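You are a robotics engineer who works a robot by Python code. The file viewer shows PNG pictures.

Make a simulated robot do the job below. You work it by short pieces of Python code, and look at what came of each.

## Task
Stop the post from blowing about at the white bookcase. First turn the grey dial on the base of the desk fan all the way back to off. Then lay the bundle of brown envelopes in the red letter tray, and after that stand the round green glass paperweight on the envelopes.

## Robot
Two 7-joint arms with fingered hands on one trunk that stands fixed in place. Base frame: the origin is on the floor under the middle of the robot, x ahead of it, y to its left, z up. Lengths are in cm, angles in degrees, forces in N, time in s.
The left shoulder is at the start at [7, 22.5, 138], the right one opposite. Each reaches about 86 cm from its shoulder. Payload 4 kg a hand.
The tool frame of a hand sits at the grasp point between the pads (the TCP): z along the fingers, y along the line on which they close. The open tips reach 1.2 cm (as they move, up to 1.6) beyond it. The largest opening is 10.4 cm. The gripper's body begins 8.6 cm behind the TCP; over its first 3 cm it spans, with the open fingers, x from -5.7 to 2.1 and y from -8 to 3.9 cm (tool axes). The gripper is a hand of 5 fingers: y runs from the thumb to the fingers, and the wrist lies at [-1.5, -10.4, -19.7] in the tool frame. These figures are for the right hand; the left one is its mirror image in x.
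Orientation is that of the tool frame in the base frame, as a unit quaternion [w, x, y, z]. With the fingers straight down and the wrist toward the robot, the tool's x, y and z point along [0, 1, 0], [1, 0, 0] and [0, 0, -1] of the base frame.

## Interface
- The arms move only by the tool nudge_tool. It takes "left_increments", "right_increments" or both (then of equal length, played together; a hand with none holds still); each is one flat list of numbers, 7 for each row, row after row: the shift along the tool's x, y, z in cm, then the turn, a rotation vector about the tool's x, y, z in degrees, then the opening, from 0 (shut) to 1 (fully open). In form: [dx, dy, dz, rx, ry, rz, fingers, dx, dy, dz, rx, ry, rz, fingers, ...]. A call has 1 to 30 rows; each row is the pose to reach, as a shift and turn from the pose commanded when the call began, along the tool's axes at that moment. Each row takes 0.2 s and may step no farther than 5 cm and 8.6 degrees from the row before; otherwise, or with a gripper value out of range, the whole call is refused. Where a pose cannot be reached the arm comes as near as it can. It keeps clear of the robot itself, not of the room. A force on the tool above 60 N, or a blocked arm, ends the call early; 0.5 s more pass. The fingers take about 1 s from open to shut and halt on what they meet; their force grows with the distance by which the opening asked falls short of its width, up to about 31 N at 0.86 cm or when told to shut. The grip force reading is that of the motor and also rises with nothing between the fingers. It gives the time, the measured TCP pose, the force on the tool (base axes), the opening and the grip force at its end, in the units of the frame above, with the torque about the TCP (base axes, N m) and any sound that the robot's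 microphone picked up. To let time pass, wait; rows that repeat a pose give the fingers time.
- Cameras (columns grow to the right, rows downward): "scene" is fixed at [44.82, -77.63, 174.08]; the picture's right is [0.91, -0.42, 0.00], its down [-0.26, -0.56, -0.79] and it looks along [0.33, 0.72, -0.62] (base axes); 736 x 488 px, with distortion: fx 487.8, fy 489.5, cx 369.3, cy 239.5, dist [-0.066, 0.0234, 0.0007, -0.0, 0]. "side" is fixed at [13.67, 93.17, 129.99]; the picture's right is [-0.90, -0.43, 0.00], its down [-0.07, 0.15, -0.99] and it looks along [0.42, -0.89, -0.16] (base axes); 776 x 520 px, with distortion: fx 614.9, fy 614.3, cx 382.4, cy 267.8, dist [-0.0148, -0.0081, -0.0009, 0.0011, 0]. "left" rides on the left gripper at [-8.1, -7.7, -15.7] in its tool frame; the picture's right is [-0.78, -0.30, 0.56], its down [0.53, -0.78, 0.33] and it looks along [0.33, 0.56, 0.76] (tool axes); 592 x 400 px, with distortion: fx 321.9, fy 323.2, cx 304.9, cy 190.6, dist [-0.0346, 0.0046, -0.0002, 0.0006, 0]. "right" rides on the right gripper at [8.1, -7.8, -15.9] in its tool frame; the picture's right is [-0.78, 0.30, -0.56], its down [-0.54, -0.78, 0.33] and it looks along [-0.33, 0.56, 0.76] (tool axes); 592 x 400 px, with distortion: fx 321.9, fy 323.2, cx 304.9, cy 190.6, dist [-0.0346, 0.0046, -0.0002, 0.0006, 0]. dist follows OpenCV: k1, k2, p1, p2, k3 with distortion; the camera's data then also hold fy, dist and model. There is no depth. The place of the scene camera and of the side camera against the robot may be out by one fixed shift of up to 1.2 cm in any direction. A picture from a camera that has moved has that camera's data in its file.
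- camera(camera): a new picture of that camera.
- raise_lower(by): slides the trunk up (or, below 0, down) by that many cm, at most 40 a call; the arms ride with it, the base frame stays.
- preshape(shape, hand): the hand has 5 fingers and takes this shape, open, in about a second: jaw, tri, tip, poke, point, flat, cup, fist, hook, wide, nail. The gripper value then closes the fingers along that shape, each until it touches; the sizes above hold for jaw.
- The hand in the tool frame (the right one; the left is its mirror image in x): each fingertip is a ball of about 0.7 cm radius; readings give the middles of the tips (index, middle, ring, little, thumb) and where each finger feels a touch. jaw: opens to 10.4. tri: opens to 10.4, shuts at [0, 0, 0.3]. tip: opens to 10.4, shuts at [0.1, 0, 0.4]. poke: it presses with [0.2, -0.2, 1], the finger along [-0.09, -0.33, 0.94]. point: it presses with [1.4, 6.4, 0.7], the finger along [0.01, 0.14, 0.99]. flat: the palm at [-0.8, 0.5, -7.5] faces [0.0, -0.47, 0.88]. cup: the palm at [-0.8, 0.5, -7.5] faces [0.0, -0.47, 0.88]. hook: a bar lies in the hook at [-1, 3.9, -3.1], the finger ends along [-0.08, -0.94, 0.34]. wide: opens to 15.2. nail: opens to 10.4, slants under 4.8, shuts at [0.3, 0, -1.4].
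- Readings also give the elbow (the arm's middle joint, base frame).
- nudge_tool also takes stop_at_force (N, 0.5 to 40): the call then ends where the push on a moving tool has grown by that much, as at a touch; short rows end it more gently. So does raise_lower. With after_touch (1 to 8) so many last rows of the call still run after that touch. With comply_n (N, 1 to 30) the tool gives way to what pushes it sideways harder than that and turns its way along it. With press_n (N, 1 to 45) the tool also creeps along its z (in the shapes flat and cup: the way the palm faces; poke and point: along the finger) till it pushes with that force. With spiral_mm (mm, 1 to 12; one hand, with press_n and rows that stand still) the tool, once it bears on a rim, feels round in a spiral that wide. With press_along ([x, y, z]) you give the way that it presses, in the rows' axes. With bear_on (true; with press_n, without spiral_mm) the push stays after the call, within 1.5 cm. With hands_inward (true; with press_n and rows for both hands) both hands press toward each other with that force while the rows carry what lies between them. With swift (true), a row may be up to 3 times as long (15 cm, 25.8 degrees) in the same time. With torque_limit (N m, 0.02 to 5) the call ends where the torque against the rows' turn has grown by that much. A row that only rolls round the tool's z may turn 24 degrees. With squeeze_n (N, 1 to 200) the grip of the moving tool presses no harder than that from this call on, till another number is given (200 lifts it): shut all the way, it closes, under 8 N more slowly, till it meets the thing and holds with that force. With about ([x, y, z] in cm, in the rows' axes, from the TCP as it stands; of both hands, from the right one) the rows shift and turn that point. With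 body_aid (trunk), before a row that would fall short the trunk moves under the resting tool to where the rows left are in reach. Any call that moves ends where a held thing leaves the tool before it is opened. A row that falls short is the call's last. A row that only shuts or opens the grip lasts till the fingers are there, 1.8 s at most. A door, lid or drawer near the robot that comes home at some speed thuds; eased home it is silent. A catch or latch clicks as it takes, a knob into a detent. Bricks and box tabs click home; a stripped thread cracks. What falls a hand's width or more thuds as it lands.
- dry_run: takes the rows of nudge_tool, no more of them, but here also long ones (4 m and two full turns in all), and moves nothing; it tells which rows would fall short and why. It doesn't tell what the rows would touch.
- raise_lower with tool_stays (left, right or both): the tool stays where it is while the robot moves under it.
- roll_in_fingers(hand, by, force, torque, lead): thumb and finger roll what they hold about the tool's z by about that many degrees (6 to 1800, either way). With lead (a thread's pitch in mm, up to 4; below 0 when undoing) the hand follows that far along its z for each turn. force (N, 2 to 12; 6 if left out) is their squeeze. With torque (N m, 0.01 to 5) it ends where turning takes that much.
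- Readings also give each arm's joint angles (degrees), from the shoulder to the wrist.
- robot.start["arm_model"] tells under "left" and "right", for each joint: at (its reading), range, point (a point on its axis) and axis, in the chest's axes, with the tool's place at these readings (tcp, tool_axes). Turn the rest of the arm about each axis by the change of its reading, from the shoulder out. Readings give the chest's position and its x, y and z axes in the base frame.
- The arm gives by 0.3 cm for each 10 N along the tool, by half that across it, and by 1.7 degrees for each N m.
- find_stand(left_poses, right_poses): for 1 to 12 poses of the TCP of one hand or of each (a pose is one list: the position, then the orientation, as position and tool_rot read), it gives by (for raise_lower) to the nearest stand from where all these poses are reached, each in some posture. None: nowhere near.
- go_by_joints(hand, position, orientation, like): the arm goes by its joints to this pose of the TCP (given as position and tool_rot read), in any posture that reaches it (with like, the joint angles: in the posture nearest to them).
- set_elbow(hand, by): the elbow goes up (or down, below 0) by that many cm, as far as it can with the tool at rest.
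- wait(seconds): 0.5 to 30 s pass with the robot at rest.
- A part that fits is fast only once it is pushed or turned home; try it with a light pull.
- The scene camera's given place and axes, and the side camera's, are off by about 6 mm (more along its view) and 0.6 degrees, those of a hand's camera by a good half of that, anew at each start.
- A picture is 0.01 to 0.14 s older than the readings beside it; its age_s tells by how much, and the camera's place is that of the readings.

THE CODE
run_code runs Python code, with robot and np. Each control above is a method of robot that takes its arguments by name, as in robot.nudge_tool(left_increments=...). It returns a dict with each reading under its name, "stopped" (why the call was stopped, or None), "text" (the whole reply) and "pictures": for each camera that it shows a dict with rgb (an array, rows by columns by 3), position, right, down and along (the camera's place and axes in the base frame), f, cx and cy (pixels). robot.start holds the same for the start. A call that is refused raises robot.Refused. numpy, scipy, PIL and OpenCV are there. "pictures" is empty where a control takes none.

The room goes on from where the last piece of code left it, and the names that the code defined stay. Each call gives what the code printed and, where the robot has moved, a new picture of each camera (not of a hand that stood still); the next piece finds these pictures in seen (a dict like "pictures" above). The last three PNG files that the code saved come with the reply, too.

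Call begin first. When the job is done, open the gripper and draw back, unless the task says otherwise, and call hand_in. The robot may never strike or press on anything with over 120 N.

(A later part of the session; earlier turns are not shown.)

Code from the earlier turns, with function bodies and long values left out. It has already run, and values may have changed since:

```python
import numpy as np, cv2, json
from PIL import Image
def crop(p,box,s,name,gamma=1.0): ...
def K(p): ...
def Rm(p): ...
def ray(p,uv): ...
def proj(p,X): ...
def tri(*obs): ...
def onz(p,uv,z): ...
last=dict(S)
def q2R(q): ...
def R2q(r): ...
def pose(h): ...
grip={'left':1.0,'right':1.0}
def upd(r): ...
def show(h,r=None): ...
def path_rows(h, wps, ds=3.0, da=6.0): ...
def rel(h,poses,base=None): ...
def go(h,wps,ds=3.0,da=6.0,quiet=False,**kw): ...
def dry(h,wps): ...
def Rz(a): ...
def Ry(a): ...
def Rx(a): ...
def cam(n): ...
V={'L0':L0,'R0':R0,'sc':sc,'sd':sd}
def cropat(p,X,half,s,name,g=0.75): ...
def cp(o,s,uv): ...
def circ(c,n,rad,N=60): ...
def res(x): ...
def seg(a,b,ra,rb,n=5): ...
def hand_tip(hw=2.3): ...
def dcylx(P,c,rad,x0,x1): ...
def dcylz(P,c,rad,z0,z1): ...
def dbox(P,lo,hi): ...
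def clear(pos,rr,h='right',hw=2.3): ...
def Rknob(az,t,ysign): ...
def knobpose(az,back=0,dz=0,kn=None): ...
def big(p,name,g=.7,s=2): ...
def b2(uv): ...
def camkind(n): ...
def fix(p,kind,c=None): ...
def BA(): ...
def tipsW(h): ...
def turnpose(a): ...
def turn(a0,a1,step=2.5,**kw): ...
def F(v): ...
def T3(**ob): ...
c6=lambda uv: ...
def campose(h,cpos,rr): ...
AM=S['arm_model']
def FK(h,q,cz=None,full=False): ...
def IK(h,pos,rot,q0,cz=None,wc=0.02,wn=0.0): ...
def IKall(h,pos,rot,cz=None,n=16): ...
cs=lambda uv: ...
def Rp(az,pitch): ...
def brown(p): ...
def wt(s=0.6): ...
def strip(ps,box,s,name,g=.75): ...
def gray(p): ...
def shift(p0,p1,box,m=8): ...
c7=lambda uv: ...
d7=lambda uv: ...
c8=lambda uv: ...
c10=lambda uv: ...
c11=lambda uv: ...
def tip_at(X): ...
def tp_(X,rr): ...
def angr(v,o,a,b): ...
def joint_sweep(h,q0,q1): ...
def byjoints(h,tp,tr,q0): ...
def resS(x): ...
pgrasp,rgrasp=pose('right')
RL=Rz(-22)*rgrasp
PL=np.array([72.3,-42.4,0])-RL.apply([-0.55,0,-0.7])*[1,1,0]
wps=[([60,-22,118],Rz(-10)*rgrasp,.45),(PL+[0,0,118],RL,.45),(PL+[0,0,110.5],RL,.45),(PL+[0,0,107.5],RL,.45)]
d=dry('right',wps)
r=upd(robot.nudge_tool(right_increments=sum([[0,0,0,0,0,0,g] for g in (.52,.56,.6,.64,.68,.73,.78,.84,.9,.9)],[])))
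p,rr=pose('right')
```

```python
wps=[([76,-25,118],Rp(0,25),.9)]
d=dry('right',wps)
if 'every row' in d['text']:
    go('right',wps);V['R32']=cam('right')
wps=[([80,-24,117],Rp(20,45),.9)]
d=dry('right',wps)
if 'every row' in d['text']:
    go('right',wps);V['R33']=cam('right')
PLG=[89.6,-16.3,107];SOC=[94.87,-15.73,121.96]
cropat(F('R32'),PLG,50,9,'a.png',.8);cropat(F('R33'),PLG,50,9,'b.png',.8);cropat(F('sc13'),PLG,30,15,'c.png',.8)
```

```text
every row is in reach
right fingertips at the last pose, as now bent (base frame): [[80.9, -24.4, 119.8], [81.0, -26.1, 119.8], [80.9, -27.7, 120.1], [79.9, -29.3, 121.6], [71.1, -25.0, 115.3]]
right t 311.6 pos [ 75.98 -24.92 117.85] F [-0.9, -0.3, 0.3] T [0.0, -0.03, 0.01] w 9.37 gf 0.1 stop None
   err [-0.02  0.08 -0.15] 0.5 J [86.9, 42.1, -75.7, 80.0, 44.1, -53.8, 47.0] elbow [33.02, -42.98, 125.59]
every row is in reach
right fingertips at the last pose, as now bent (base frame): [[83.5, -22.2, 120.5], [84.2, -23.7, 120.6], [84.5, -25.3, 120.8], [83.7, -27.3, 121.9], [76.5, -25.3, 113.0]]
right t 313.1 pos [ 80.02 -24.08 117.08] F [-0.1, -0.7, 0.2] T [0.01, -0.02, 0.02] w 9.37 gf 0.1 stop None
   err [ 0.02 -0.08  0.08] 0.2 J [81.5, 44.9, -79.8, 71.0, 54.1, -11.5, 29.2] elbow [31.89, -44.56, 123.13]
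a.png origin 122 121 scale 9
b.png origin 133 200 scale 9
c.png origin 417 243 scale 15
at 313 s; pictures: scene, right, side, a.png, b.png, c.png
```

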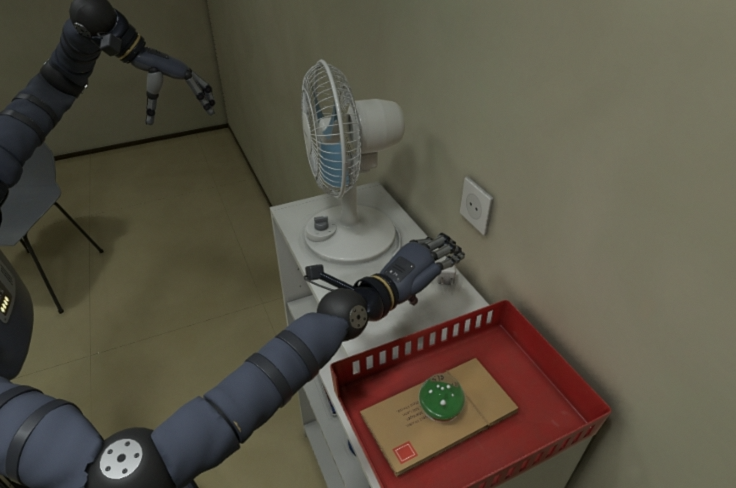

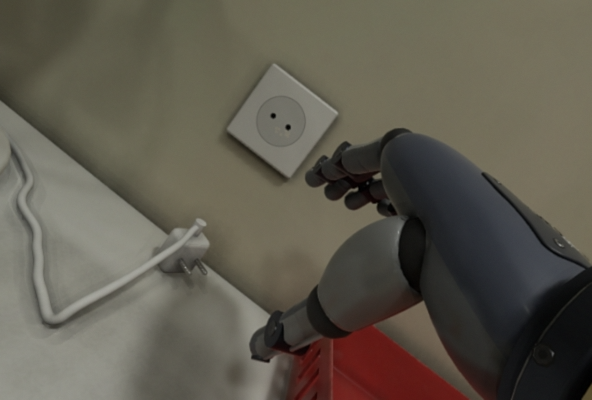

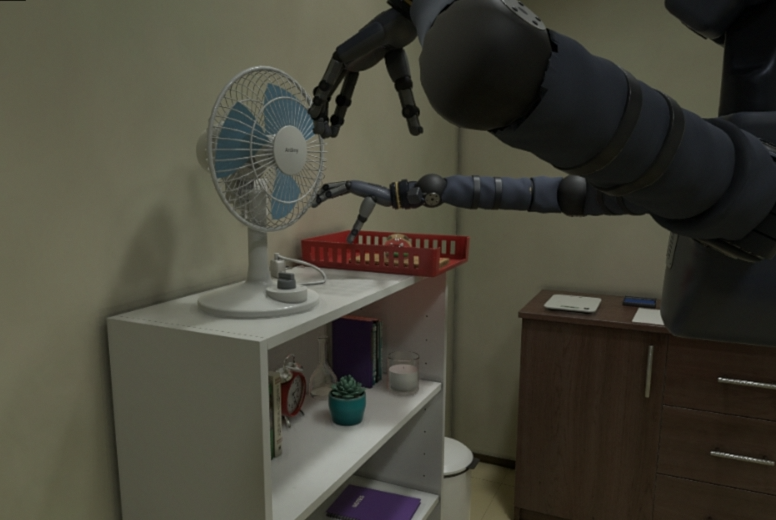

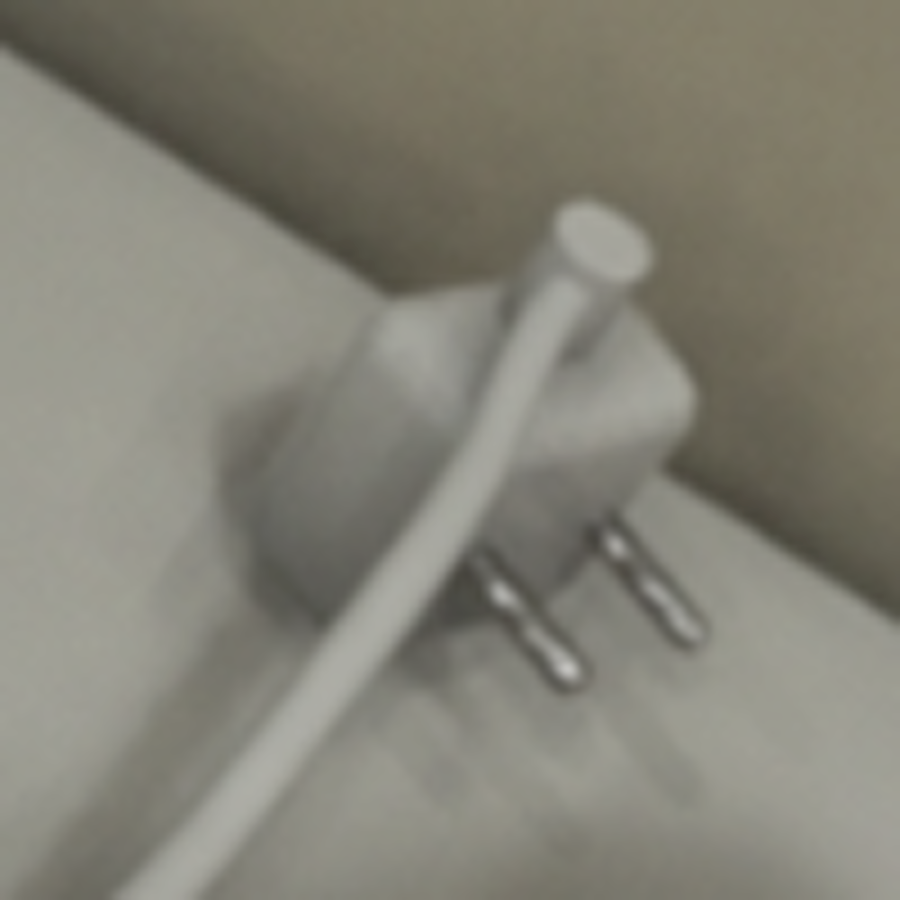

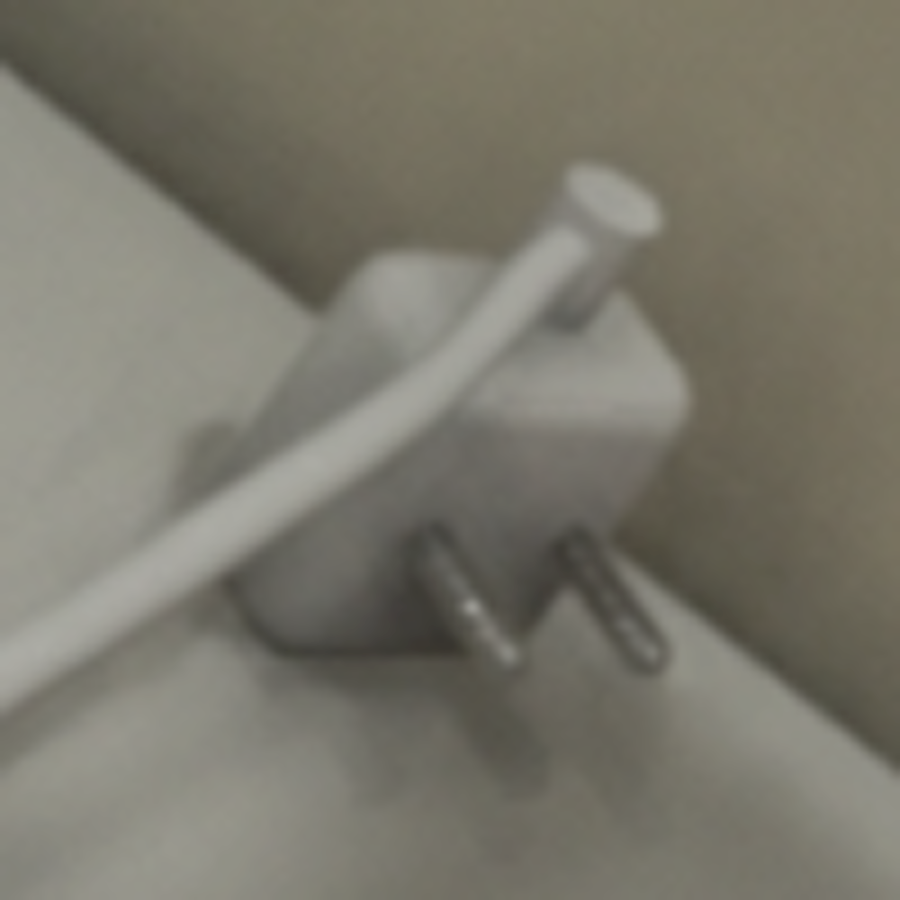

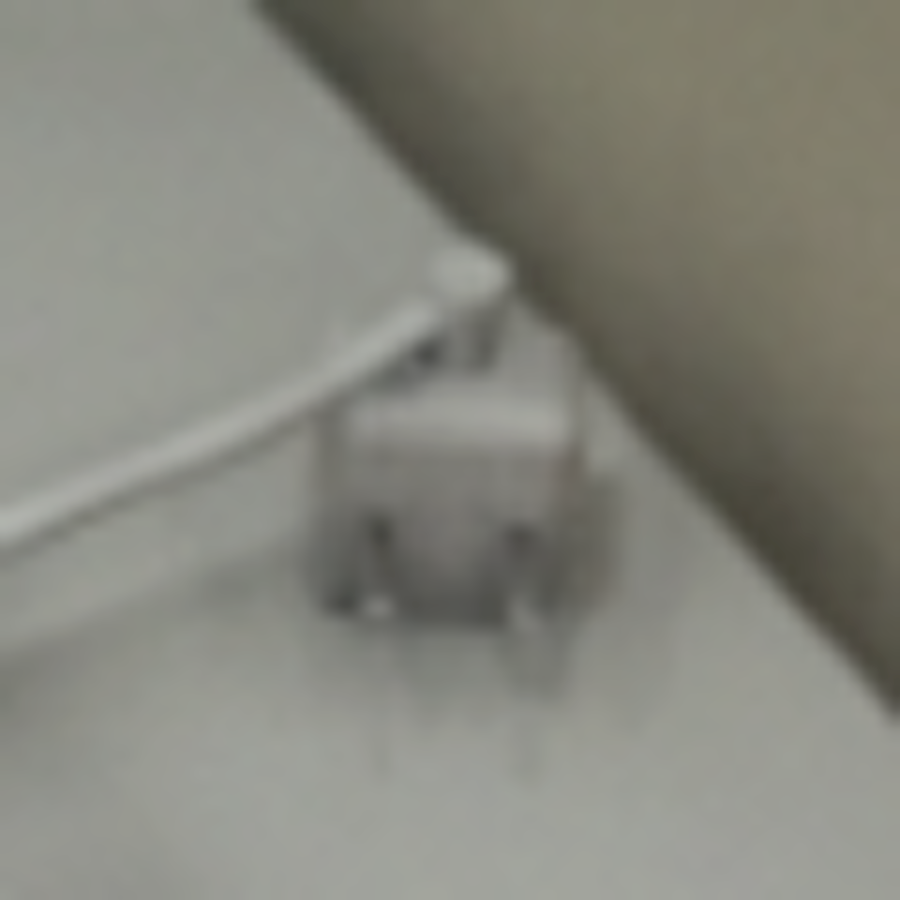

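```python
a_=lambda u:cp((122,121),9,u);b_=lambda u:cp((133,200),9,u);c_=lambda u:cp((417,243),15,u)
t1=T3(R32=a_((575,678)),R33=b_((513,660)),sc13=c_((377,606)));t2=T3(R32=a_((693,636)),R33=b_((656,660)),sc13=c_((527,618)))
b1=T3(R32=a_((472,555)),R33=b_((430,538)),sc13=c_((378,530)));b2_=T3(R32=a_((600,527)),R33=b_((572,543)),sc13=c_((520,538)))
rt=T3(R32=a_((603,243)),R33=b_((612,200)),sc13=c_((470,268)))
print(t1,t2,b1,b2_,rt,sep='\n')
dp=(t1[0]+t2[0]-b1[0]-b2_[0])/2;print('pin vec',dp,np.linalg.norm(dp),np.degrees(np.arctan2(dp[1],dp[0])),'spacing',np.linalg.norm(t1[0]-t2[0]))
cropat(F('R33'),SOC,70,7,'a.png',.8);cropat(F('R32'),SOC,70,7,'b.png',.8);cropat(F('sc13'),SOC,35,14,'c.png',.8)
m=AM['right'];pts=np.array(m['point']);print('links',np.linalg.norm(pts[3]-pts[1]),np.linalg.norm(pts[5]-pts[3]))
q=np.array(m['at'],float)
for j4 in (2,6,10,15,20,30):
    q[3]=j4;P=FK('right',q,0,True)[2];print(j4,np.linalg.norm(P[5]-P[1]).round(2))
```

```text
(array([ 86.88, -18.47, 107.32]), [0.12, 0.11, 0.04])
(array([ 88.66, -19.38, 107.2 ]), [0.11, 0.08, 0.05])
(array([ 87.85, -16.96, 107.15]), [0.13, 0.09, 0.13])
(array([ 89.48, -17.9 , 107.15]), [0.11, 0.11, 0.1])
(array([ 89.33, -16.18, 110.51]), [0.12, 0.12, 0.03])
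pin vec [-0.895 -1.495  0.11 ] 1.7458951858573855 -120.90736306651134 spacing 2.0027231461188046
a.png origin 211 53 scale 7
b.png origin 192 0 scale 7
c.png origin 442 169 scale 14
links 33.06025710728821 31.061170293470916
2 64.06
6 64.12
10 64.1
15 63.97
20 63.72
30 62.85
at 313 s; pictures: a.png, b.png, c.png
```

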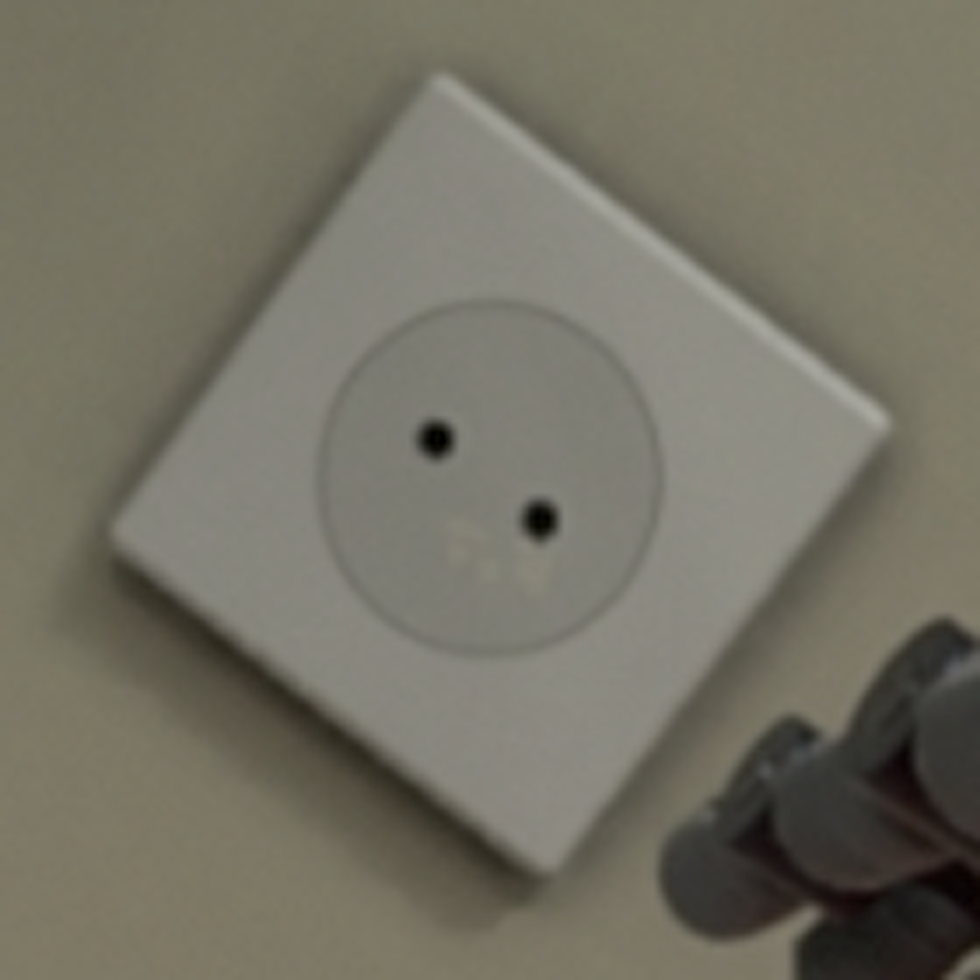

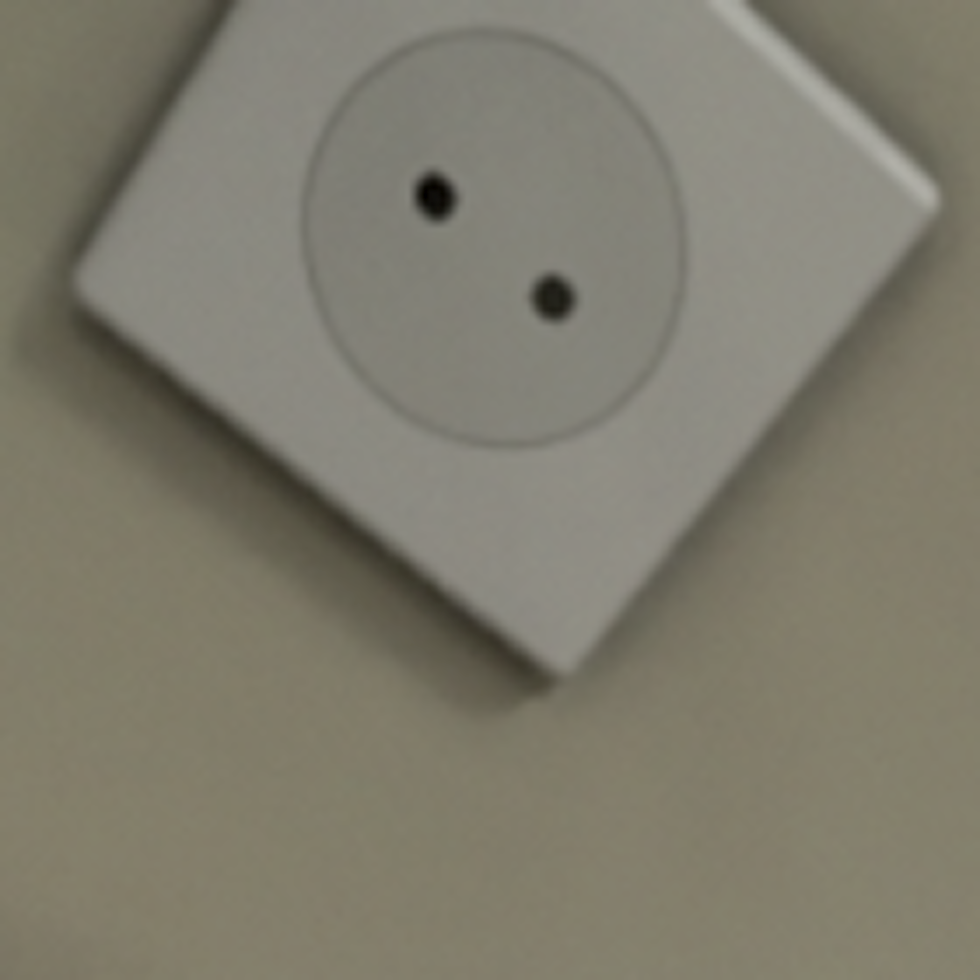

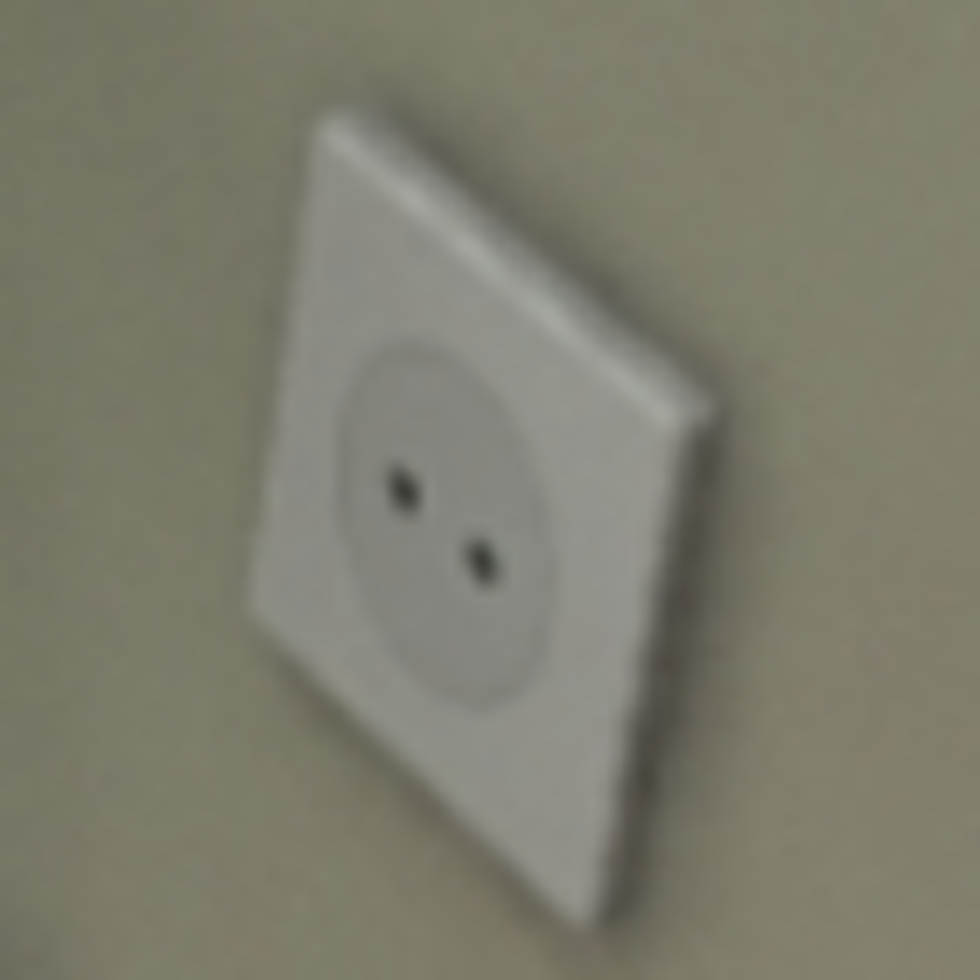

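```python
s1_=lambda u:cp((211,53),7,u);s2_=lambda u:cp((192,0),7,u);s3_=lambda u:cp((442,169),14,u)
HL=T3(R33=s1_((435,440)),R32=s2_((435,197)),sc13=s3_((403,490)),R28=(507.5,93));HR=T3(R33=s1_((539,520)),R32=s2_((553,298)),sc13=s3_((481,563)),R28=(515.5,102))
print(HL,HR);SOC=(HL[0]+HR[0])/2
# plug in the socket at the start: rear face corners
print('rear top corner at start',T3(R7=b2((668,58)),R8=b2((590,113)),R5=cp((240,60),4,(672,110))),T3(R7=b2((708,97)),R8=b2((627,150)),R5=cp((240,60),4,(722,165))))
print('rear bottom',T3(R7=b2((625,110)),R8=b2((555,158)),R5=cp((240,60),4,(598,172))),T3(R7=b2((665,148)),R8=b2((592,191)),R5=cp((240,60),4,(650,232))))
print('scene rear',[ (lambda o,d:(o+d*(y-o[1])/d[1]).round(2))(*ray(F('sc'),cp((260,170),4,u))) for u,y in [((843,150),-17.3),((836,205),-17.3),((872,135),-17.3)]])
for al in (-28,-20,-14,-8,0):
  for tl in (90,):
    out=[]
    for X in (91.0,91.5,92,92.5,93):
        rr=Rknob(al,tl,1); w=np.array([X,SOC[1],SOC[2]])+rr.apply([-1.5,-10.4,-19.7]); out.append(round(float(np.hypot(w[0]-7,w[1]+22.5)),1))
    print(al,tl,out)
for al,X in [(-20,91),(-20,92),(-20,92.6),(-10,91),(-10,91.6),(-10,92.2)]:
    print(al,X,robot.find_stand(right_poses=[[X,float(SOC[1]),float(SOC[2])]+R2q(Rknob(al,90,1))])['text'])
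print(last['chest position'])
```

```text
(array([ 93.8 , -14.82, 122.  ]), [0.1, 0.13, 0.06, 0.08]) (array([ 93.84, -16.67, 122.03]), [0.05, 0.14, 0.13, 0.16])
rear top corner at start (array([ 92.93, -14.13, 123.96]), [0.11, 0.04, 0.08]) (array([ 93.03, -17.39, 123.87]), [0.08, 0.36, 0.3])
rear bottom (array([ 93.08, -14.05, 120.17]), [0.13, 0.05, 0.1]) (array([ 92.98, -17.4 , 120.09]), [0.08, 0.11, 0.11])
scene rear [array([ 91.99, -17.3 , 123.14]), array([ 92.07, -17.3 , 120.02]), array([ 93.52, -17.3 , 123.55])]
-28 90 [62.1, 62.6, 63.1, 63.6, 64.1]
-20 90 [62.0, 62.5, 63.0, 63.5, 64.0]
-14 90 [62.4, 62.9, 63.4, 63.9, 64.4]
-8 90 [63.0, 63.5, 64.0, 64.5, 65.0]
0 90 [64.4, 64.9, 65.4, 65.9, 66.4]
-20 91 by: None
-20 92 by: None
-20 92.6 by: None
-10 91 by: None
-10 91.6 by: None
-10 92.2 by: None
[0.15, 0.02, 126.21]
at 313 s; pictures: scene, side
```

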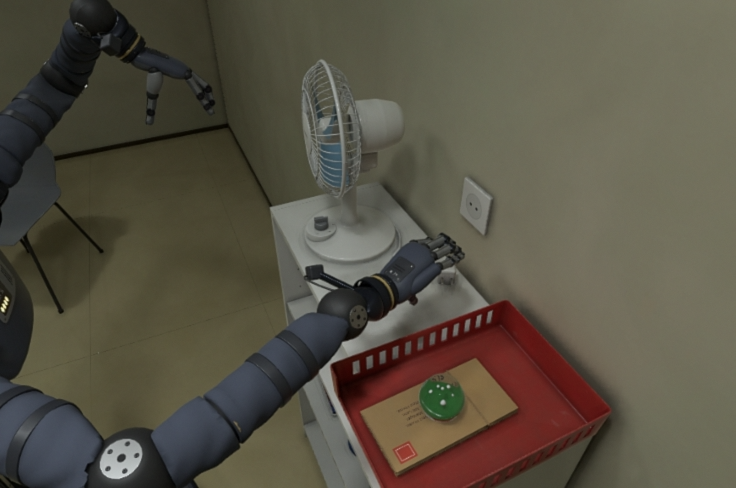

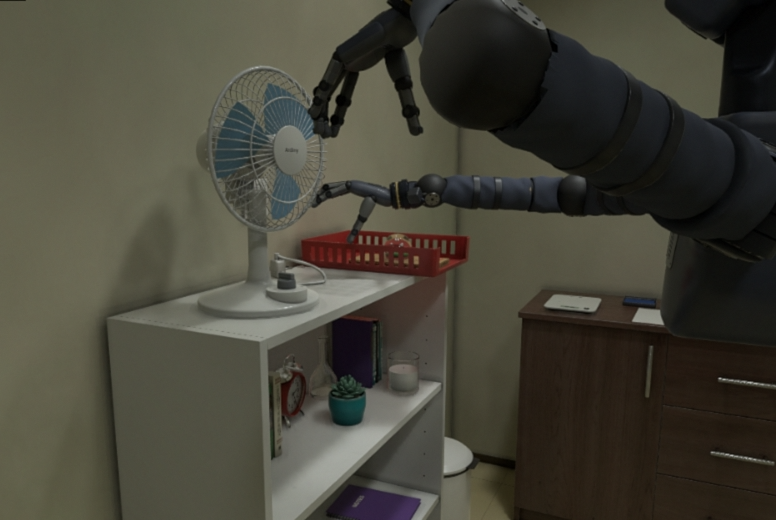

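```python
go('right',[([70,-22,121],Rp(10,40),.6)])
r=upd(robot.preshape(shape='tip',hand='right'));grip['right']=1
r=upd(robot.raise_lower(by=float(123.0-last['chest position'][2])));print(last['chest position'])
Y,Z=float(SOC[1]),float(SOC[2])
for al in (0,-6,-12,-20):
    rr=Rknob(al,86,1)
    wps=[([76,-18,122],rr,.4)]+[([X,Y,Z],rr,.4) for X in (86,88,89,89.5,90,90.5,91,91.5,92,92.5,93)]
    print('al',al);d=dry('right',wps)
```

```text
right t 314.4 pos [ 69.78 -22.14 121.  ] F [0.5, -0.6, 0.2] T [0.04, -0.01, 0.0] w 6.23 gf 9.6 stop None
   err [-0.22 -0.14  0.  ] 0.5 J [73.4, 52.4, -61.9, 103.1, 29.3, -47.3, 52.7] elbow [28.02, -47.65, 120.85]
[-0.02, -0.02, 123.53]
al 0
right hand would fall short: row 8, 9, 10, 11, 12 (row 8: the arm is stretched; short by 0.5 cm and 0.0 degrees; no clear posture reaches the last pose from here; with body_aid the robot looks for a place from which the rows are in reach)
right fingertips at the last pose, as now bent (base frame): [[93.3, -9.9, 122.0], [88.4, -16.1, 123.2], [87.8, -16.4, 124.9], [87.2, -16.5, 126.0], [93.3, -21.6, 122.0]]
al -6
right hand would fall short: row 10, 11, 12 (row 10: the arm is stretched; short by 0.4 cm and 0.0 degrees; no clear posture reaches the last pose from here; with body_aid the robot looks for a place from which the rows are in reach)
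right fingertips at the last pose, as now bent (base frame): [[93.9, -10.0, 122.0], [88.4, -15.7, 123.2], [87.7, -15.9, 124.9], [87.2, -15.9, 126.0], [92.7, -21.6, 122.0]]
al -12
right hand would fall short: row 12 (row 12: joint 4 at its end (1 is at the shoulder); short by 0.7 cm and 0.0 degrees; no clear posture reaches the last pose from here; with body_aid the robot looks for a place from which the rows are in reach)
right fingertips at the last pose, as now bent (base frame): [[94.5, -10.1, 122.0], [88.5, -15.2, 123.2], [87.7, -15.3, 124.9], [87.2, -15.3, 126.0], [92.0, -21.5, 122.0]]
al -20
every row is in reach
right fingertips at the last pose, as now bent (base frame): [[95.2, -10.4, 122.0], [88.6, -14.5, 123.2], [87.8, -14.6, 124.9], [87.3, -14.5, 126.0], [91.2, -21.4, 122.0]]
at 316 s; pictures: scene, right, left, side
```

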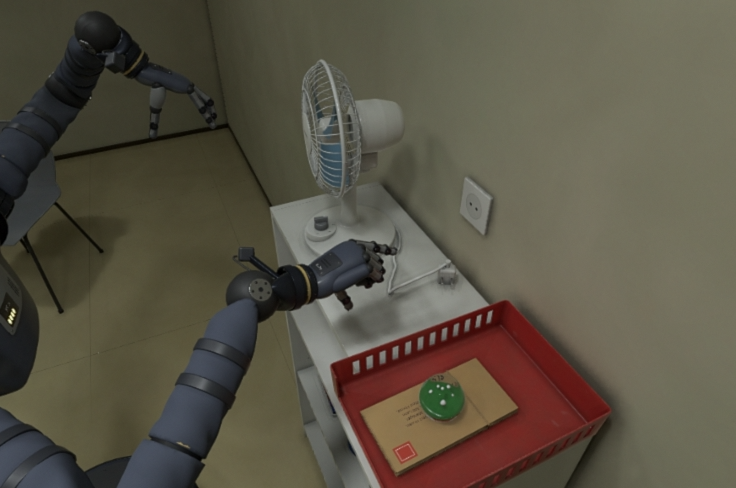

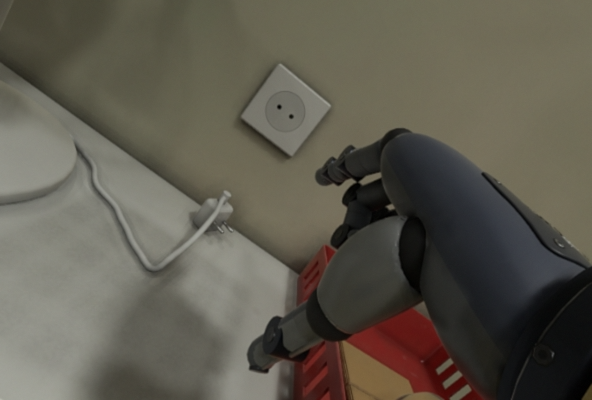

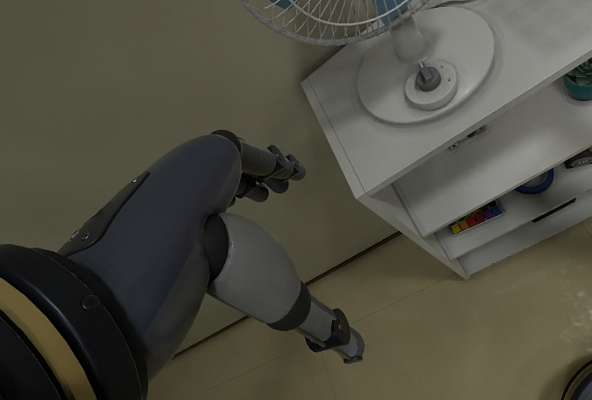

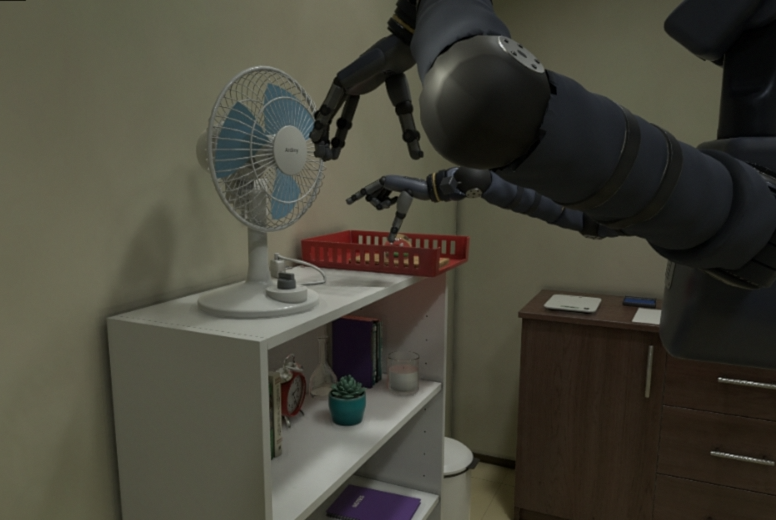

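```python
V['R34']=seen['right']
RI=Rknob(-20,86,1)
wps=[([76,-19,122],RI,1),([86,-18.5,123],RI,1),([89.8,-18.5,123],RI,1),([92.6,-18.5,123],RI,1)]
d=dry('right',wps)
if 'every row' in d['text']:
    go('right',wps[:1]);V['R35']=cam('right')
    go('right',wps[1:2]);V['R36']=cam('right')
    go('right',wps[2:3],ds=.6,stop_at_force=3)
    r=go('right',wps[3:],ds=.12,stop_at_force=2.5);w=wt()
    print(tipsW('right'),[l for l in w['text'].split('\n') if 'touch' in l]);V['R37']=cam('right');big(V['R37'],'a.png')
    go('right',[([88,-15.75,122],Rknob(-12,86,1),.5)],ds=1);V['R38']=cam('right')
    cropat(F('R38'),SOC,70,7,'b.png',.7);cropat(F('R35'),SOC,70,7,'c.png',.7)
```

```text
every row is in reach
right fingertips at the last pose, as now bent (base frame): [[94.8, -13.1, 123.0], [88.2, -17.3, 124.2], [87.4, -17.3, 125.9], [86.9, -17.3, 127.0], [90.8, -24.1, 123.0]]
right t 319.7 pos [ 76.02 -18.98 122.  ] F [-0.3, 0.2, 0.1] T [-0.01, 0.01, 0.03] w 9.8 gf 0.1 stop None
   err [0.02 0.02 0.  ] 0.2 J [91.0, 44.1, -89.4, 92.8, 8.9, -32.0, -5.4] elbow [32.05, -44.18, 123.92]
right t 321.7 pos [ 86.05 -18.45 122.84] F [-1.1, 0.2, 0.8] T [0.04, -0.01, 0.0] w 9.8 gf 0.0 stop None
   err [ 0.05  0.05 -0.16] 0.3 J [93.5, 28.7, -92.9, 61.2, 16.5, -15.6, -10.3] elbow [36.81, -36.63, 125.45]
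right t 324.4 pos [ 89.8  -18.47 123.02] F [0.0, 0.4, 0.2] T [-0.02, 0.01, 0.01] w 9.8 gf 0.1 stop None
   err [0.   0.03 0.02] 0.3 J [95.7, 20.3, -100.0, 44.2, 23.4, -6.2, -11.1] elbow [38.44, -31.87, 126.57]
right t 328.0 pos [ 91.24 -18.44 123.1 ] F [-0.6, 0.0, 0.0] T [0.01, 0.04, 0.04] w 9.8 gf 0.0 stop stopped in row 16 (right hand): the force on the tool changed by as much as was asked; the commanded pose now lies on the row's line, as far along as the tool got
    right_touch: [[0.28, 6.36, 0.69], -, -, -, -]
    stopped in row 16 (right hand): the force on the tool changed by as much as was asked; the commanded pose now lies on the row's line, as far along as the tool got
   err [-1.36  0.06  0.1 ] 0.6 J [97.7, 14.8, -109.7, 33.9, 29.5, 0.0, -8.4] elbow [39.1, -28.95, 127.37]
  wait t 328.6 R [-1.37, -0.13, 0.23] [-0.01, 0.0, 0.08] L [-0.01, 0.15, 0.29] []
[[ 93.35 -13.05 123.03]
 [ 86.75 -17.18 124.41]
 [ 86.02 -17.26 126.02]
 [ 85.55 -17.16 127.18]
 [ 89.45 -24.03 123.07]] ['right_touch: [[0.31, 6.42, 0.63], -, -, -, -]']
right t 330.1 pos [ 88.19 -15.91 121.94] F [-0.5, -0.1, 0.8] T [-0.01, -0.03, 0.03] w 4.85 gf 0.1 stop None
   err [ 0.19 -0.16 -0.06] 0.4 J [94.7, 23.2, -99.0, 49.7, 23.4, -1.2, -13.2] elbow [37.85, -33.82, 126.21]
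b.png origin 201 178 scale 7
c.png origin 189 140 scale 7
at 330 s; pictures: scene, right, side, a.png, b.png, c.png
```

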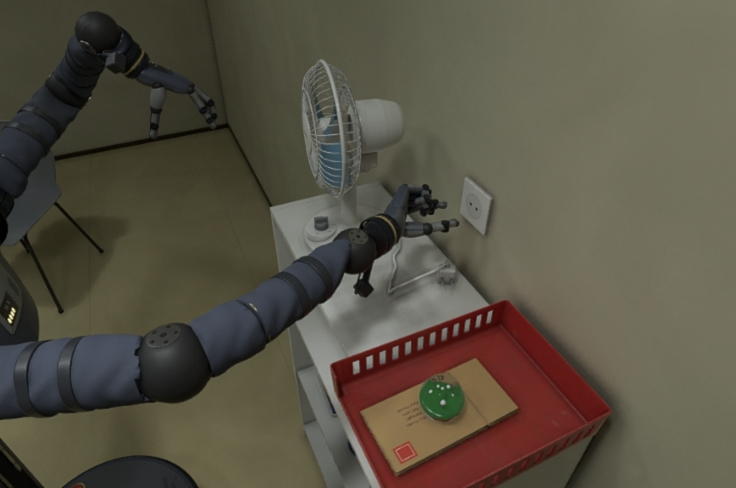

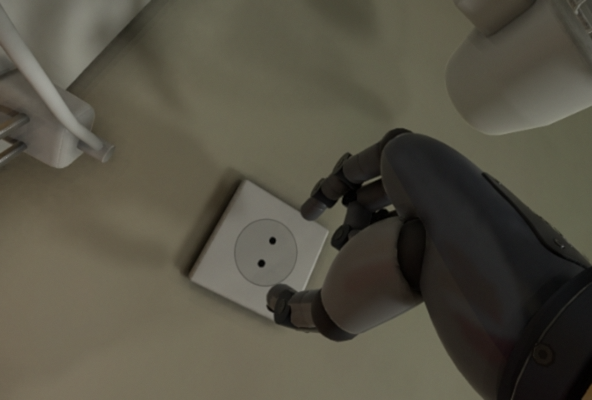

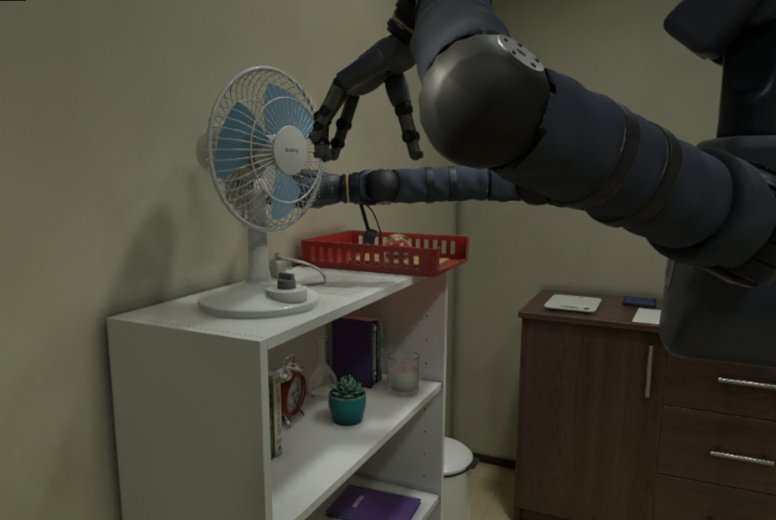

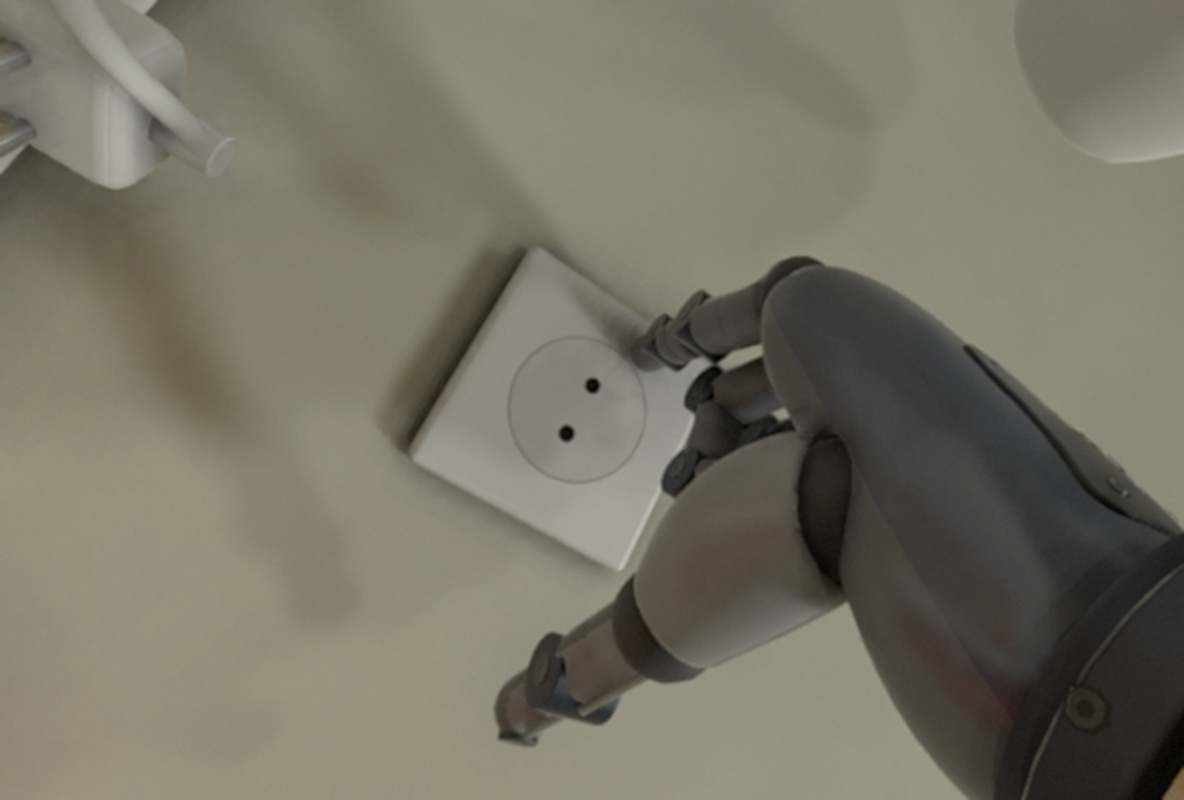

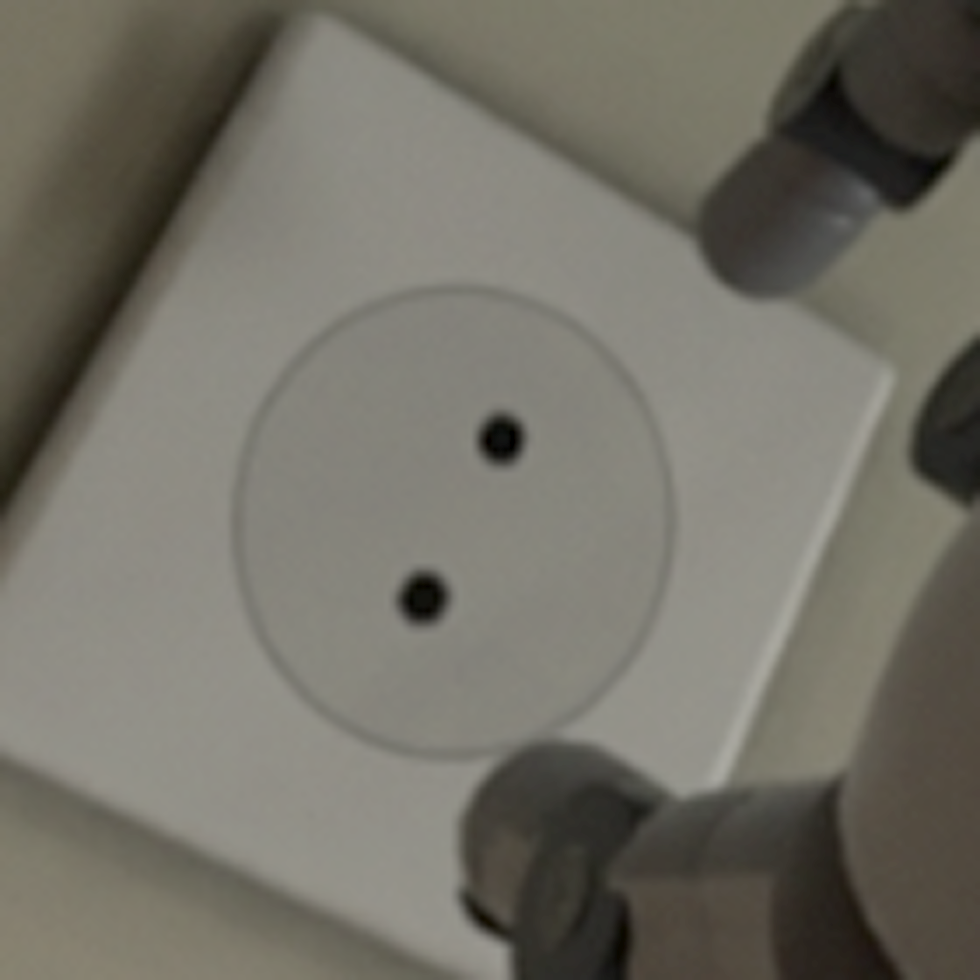

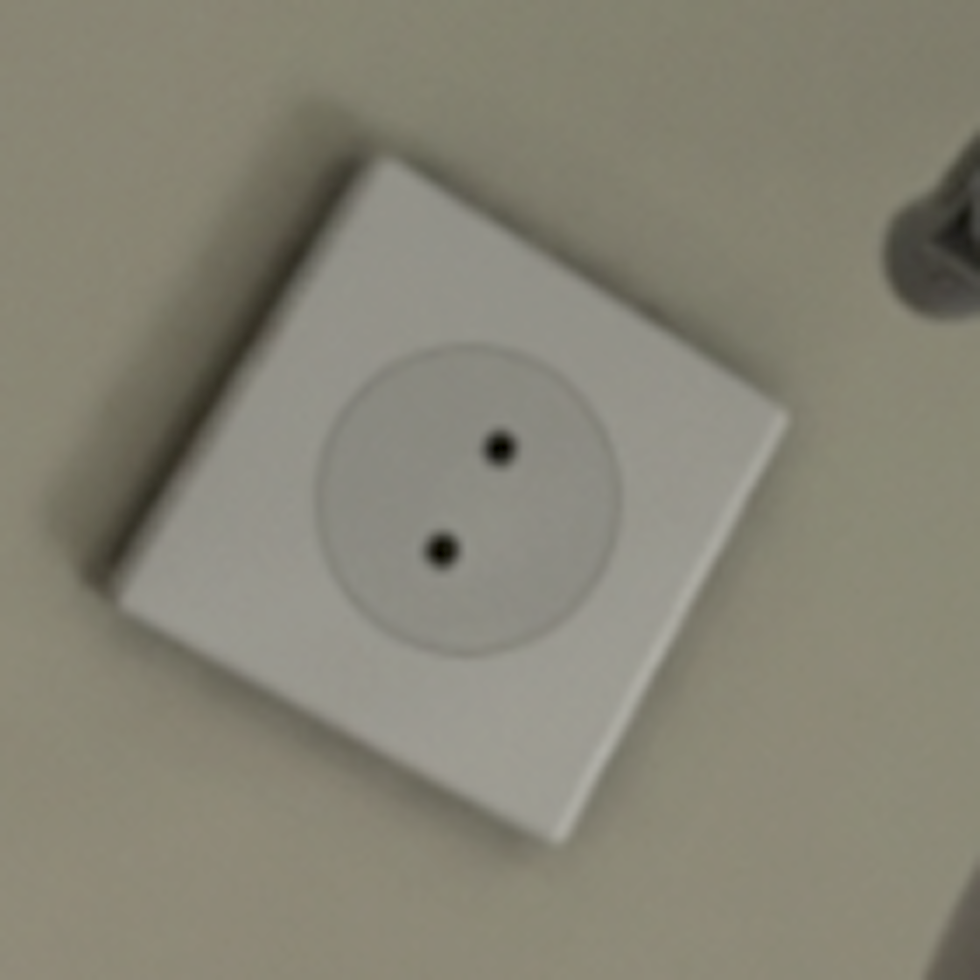

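```python
go('right',[([74,-20,122],Rknob(-20,80,1),.5)])
V['R39']=cam('right')
hl=T3(R33=s1_((435,440)),R38=cp((201,178),7,(501,439)),R35=cp((189,140),7,(499,447)),R37=b2((592,385)),R32=s2_((435,197)))
hr=T3(R33=s1_((539,520)),R38=cp((201,178),7,(423,597)),R35=cp((189,140),7,(441,550)),R37=b2((567,433)),R32=s2_((553,298)));print(hl,hr)
def onx(p,uv,x): o,d=ray(p,uv);return (o+d*(x-o[0])/d[0]).round(2)
for v,u1,u2 in [('R38',cp((201,178),7,(501,439)),cp((201,178),7,(423,597))),('R37',b2((592,385)),b2((567,433))),('R35',cp((189,140),7,(499,447)),cp((189,140),7,(441,550))),('R33',s1_((435,440)),s1_((539,520)))]:
    print(v,onx(F(v),u1,94.03),onx(F(v),u2,94.03))
# plug model, frame: axes (p,s,c), origin at middle of pin face
DIM=dict(w=3.3,h=3.9,d=2.4,L=1.85,rel=1.4,relp=-1.3)
def plug_lines(D=DIM):
    w,h,d=D['w']/2,D['h']/2,D['d'];Ls=[]
    C=[np.array([x,y,z]) for x in (0,-d) for y in (-w,w) for z in (-h,h)]
    for i in range(8):
        for j in range(i):
            if (C[i]!=C[j]).sum()==1: Ls.append((C[i],C[j],(255,0,0)))
    for y in (-.95,.95): Ls.append((np.array([0,y,0]),np.array([D['L'],y,0]),(0,255,0)))
    Ls.append((np.array([D['relp'],0,h]),np.array([D['relp'],0,h+D['rel']]),(0,0,255)));return Ls
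def overlay(p,pos,rot,half,s,g=.7,ctr=None,draw=True):
    u,v=proj(p,pos if ctr is None else ctr)[0];H,W=p['rgb'].shape[:2];x0=int(np.clip(u-half,0,W-2*half));y0=int(np.clip(v-half,0,H-2*half))
    im=cv2.resize(p['rgb'][y0:y0+2*half,x0:x0+2*half],None,fx=s,fy=s,interpolation=cv2.INTER_CUBIC);im=np.ascontiguousarray((255*(im/255.)**g).astype(np.uint8))
    if draw:
      for a,b,c in plug_lines():
        q=(proj(p,[pos+rot.apply(a),pos+rot.apply(b)])-[x0,y0]+.5)*s-.5;cv2.line(im,tuple(int(round(x)) for x in q[0]),tuple(int(round(x)) for x in q[1]),c,1,cv2.LINE_AA)
    print('origin',(x0,y0),'scale',s);return im
PLp=np.array([88.67,-17.43,107.0]);PLr=Rz(-119)
ims=[overlay(F(v),PLp,PLr,h,s,ctr=[89,-16.8,108]) for v,h,s in (('R33',40,8),('R32',40,8),('R39',64,5),('R35',64,5))]
Image.fromarray(np.vstack([np.hstack(ims[:2]),np.hstack(ims[2:])])).save('a.png')
# strand: lies near a vertical plane through relief and kink
A=np.array([89.33,-16.18,0]);B=np.array([77.18,-14.92,0]);n=np.cross(B-A,[0,0,1])
for u in [(375,190),(420,203),(470,222),(510,248),(535,278)]:
    o,d=ray(F('sd6'),cp((190,210),4,u));print((o+d*((A-o)@n)/(d@n)).round(2))
```

```text
right t 332.3 pos [ 73.76 -19.96 122.03] F [-0.8, 0.3, 0.5] T [0.0, 0.04, 0.02] w 5.13 gf 0.0 stop None
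   err [-0.24  0.04  0.03] 0.1 J [94.5, 47.6, -90.5, 97.1, 21.7, -33.7, -10.7] elbow [30.69, -45.75, 125.39]
(array([ 94.61, -14.85, 121.91]), [0.3, 0.16, 0.14, 0.06, 0.05]) (array([ 94.59, -16.78, 121.92]), [0.31, 0.15, 0.15, 0.06, 0.04])
R38 [ 94.03 -15.12 121.79] [ 94.03 -17.01 121.79]
R37 [ 94.03 -15.06 121.74] [ 94.03 -16.94 121.77]
R35 [ 94.03 -14.97 121.66] [ 94.03 -16.88 121.67]
R33 [ 94.03 -14.68 122.03] [ 94.03 -16.58 122.04]
origin (150, 207) scale 8
origin (139, 130) scale 8
origin (87, 86) scale 5
origin (67, 75) scale 5
[ 87.64 -16.   109.53]
[ 84.6  -15.69 109.07]
[ 81.3  -15.35 108.34]
[ 78.73 -15.08 107.2 ]
[ 77.16 -14.92 105.77]
at 332 s; pictures: scene, right, side, a.png
```

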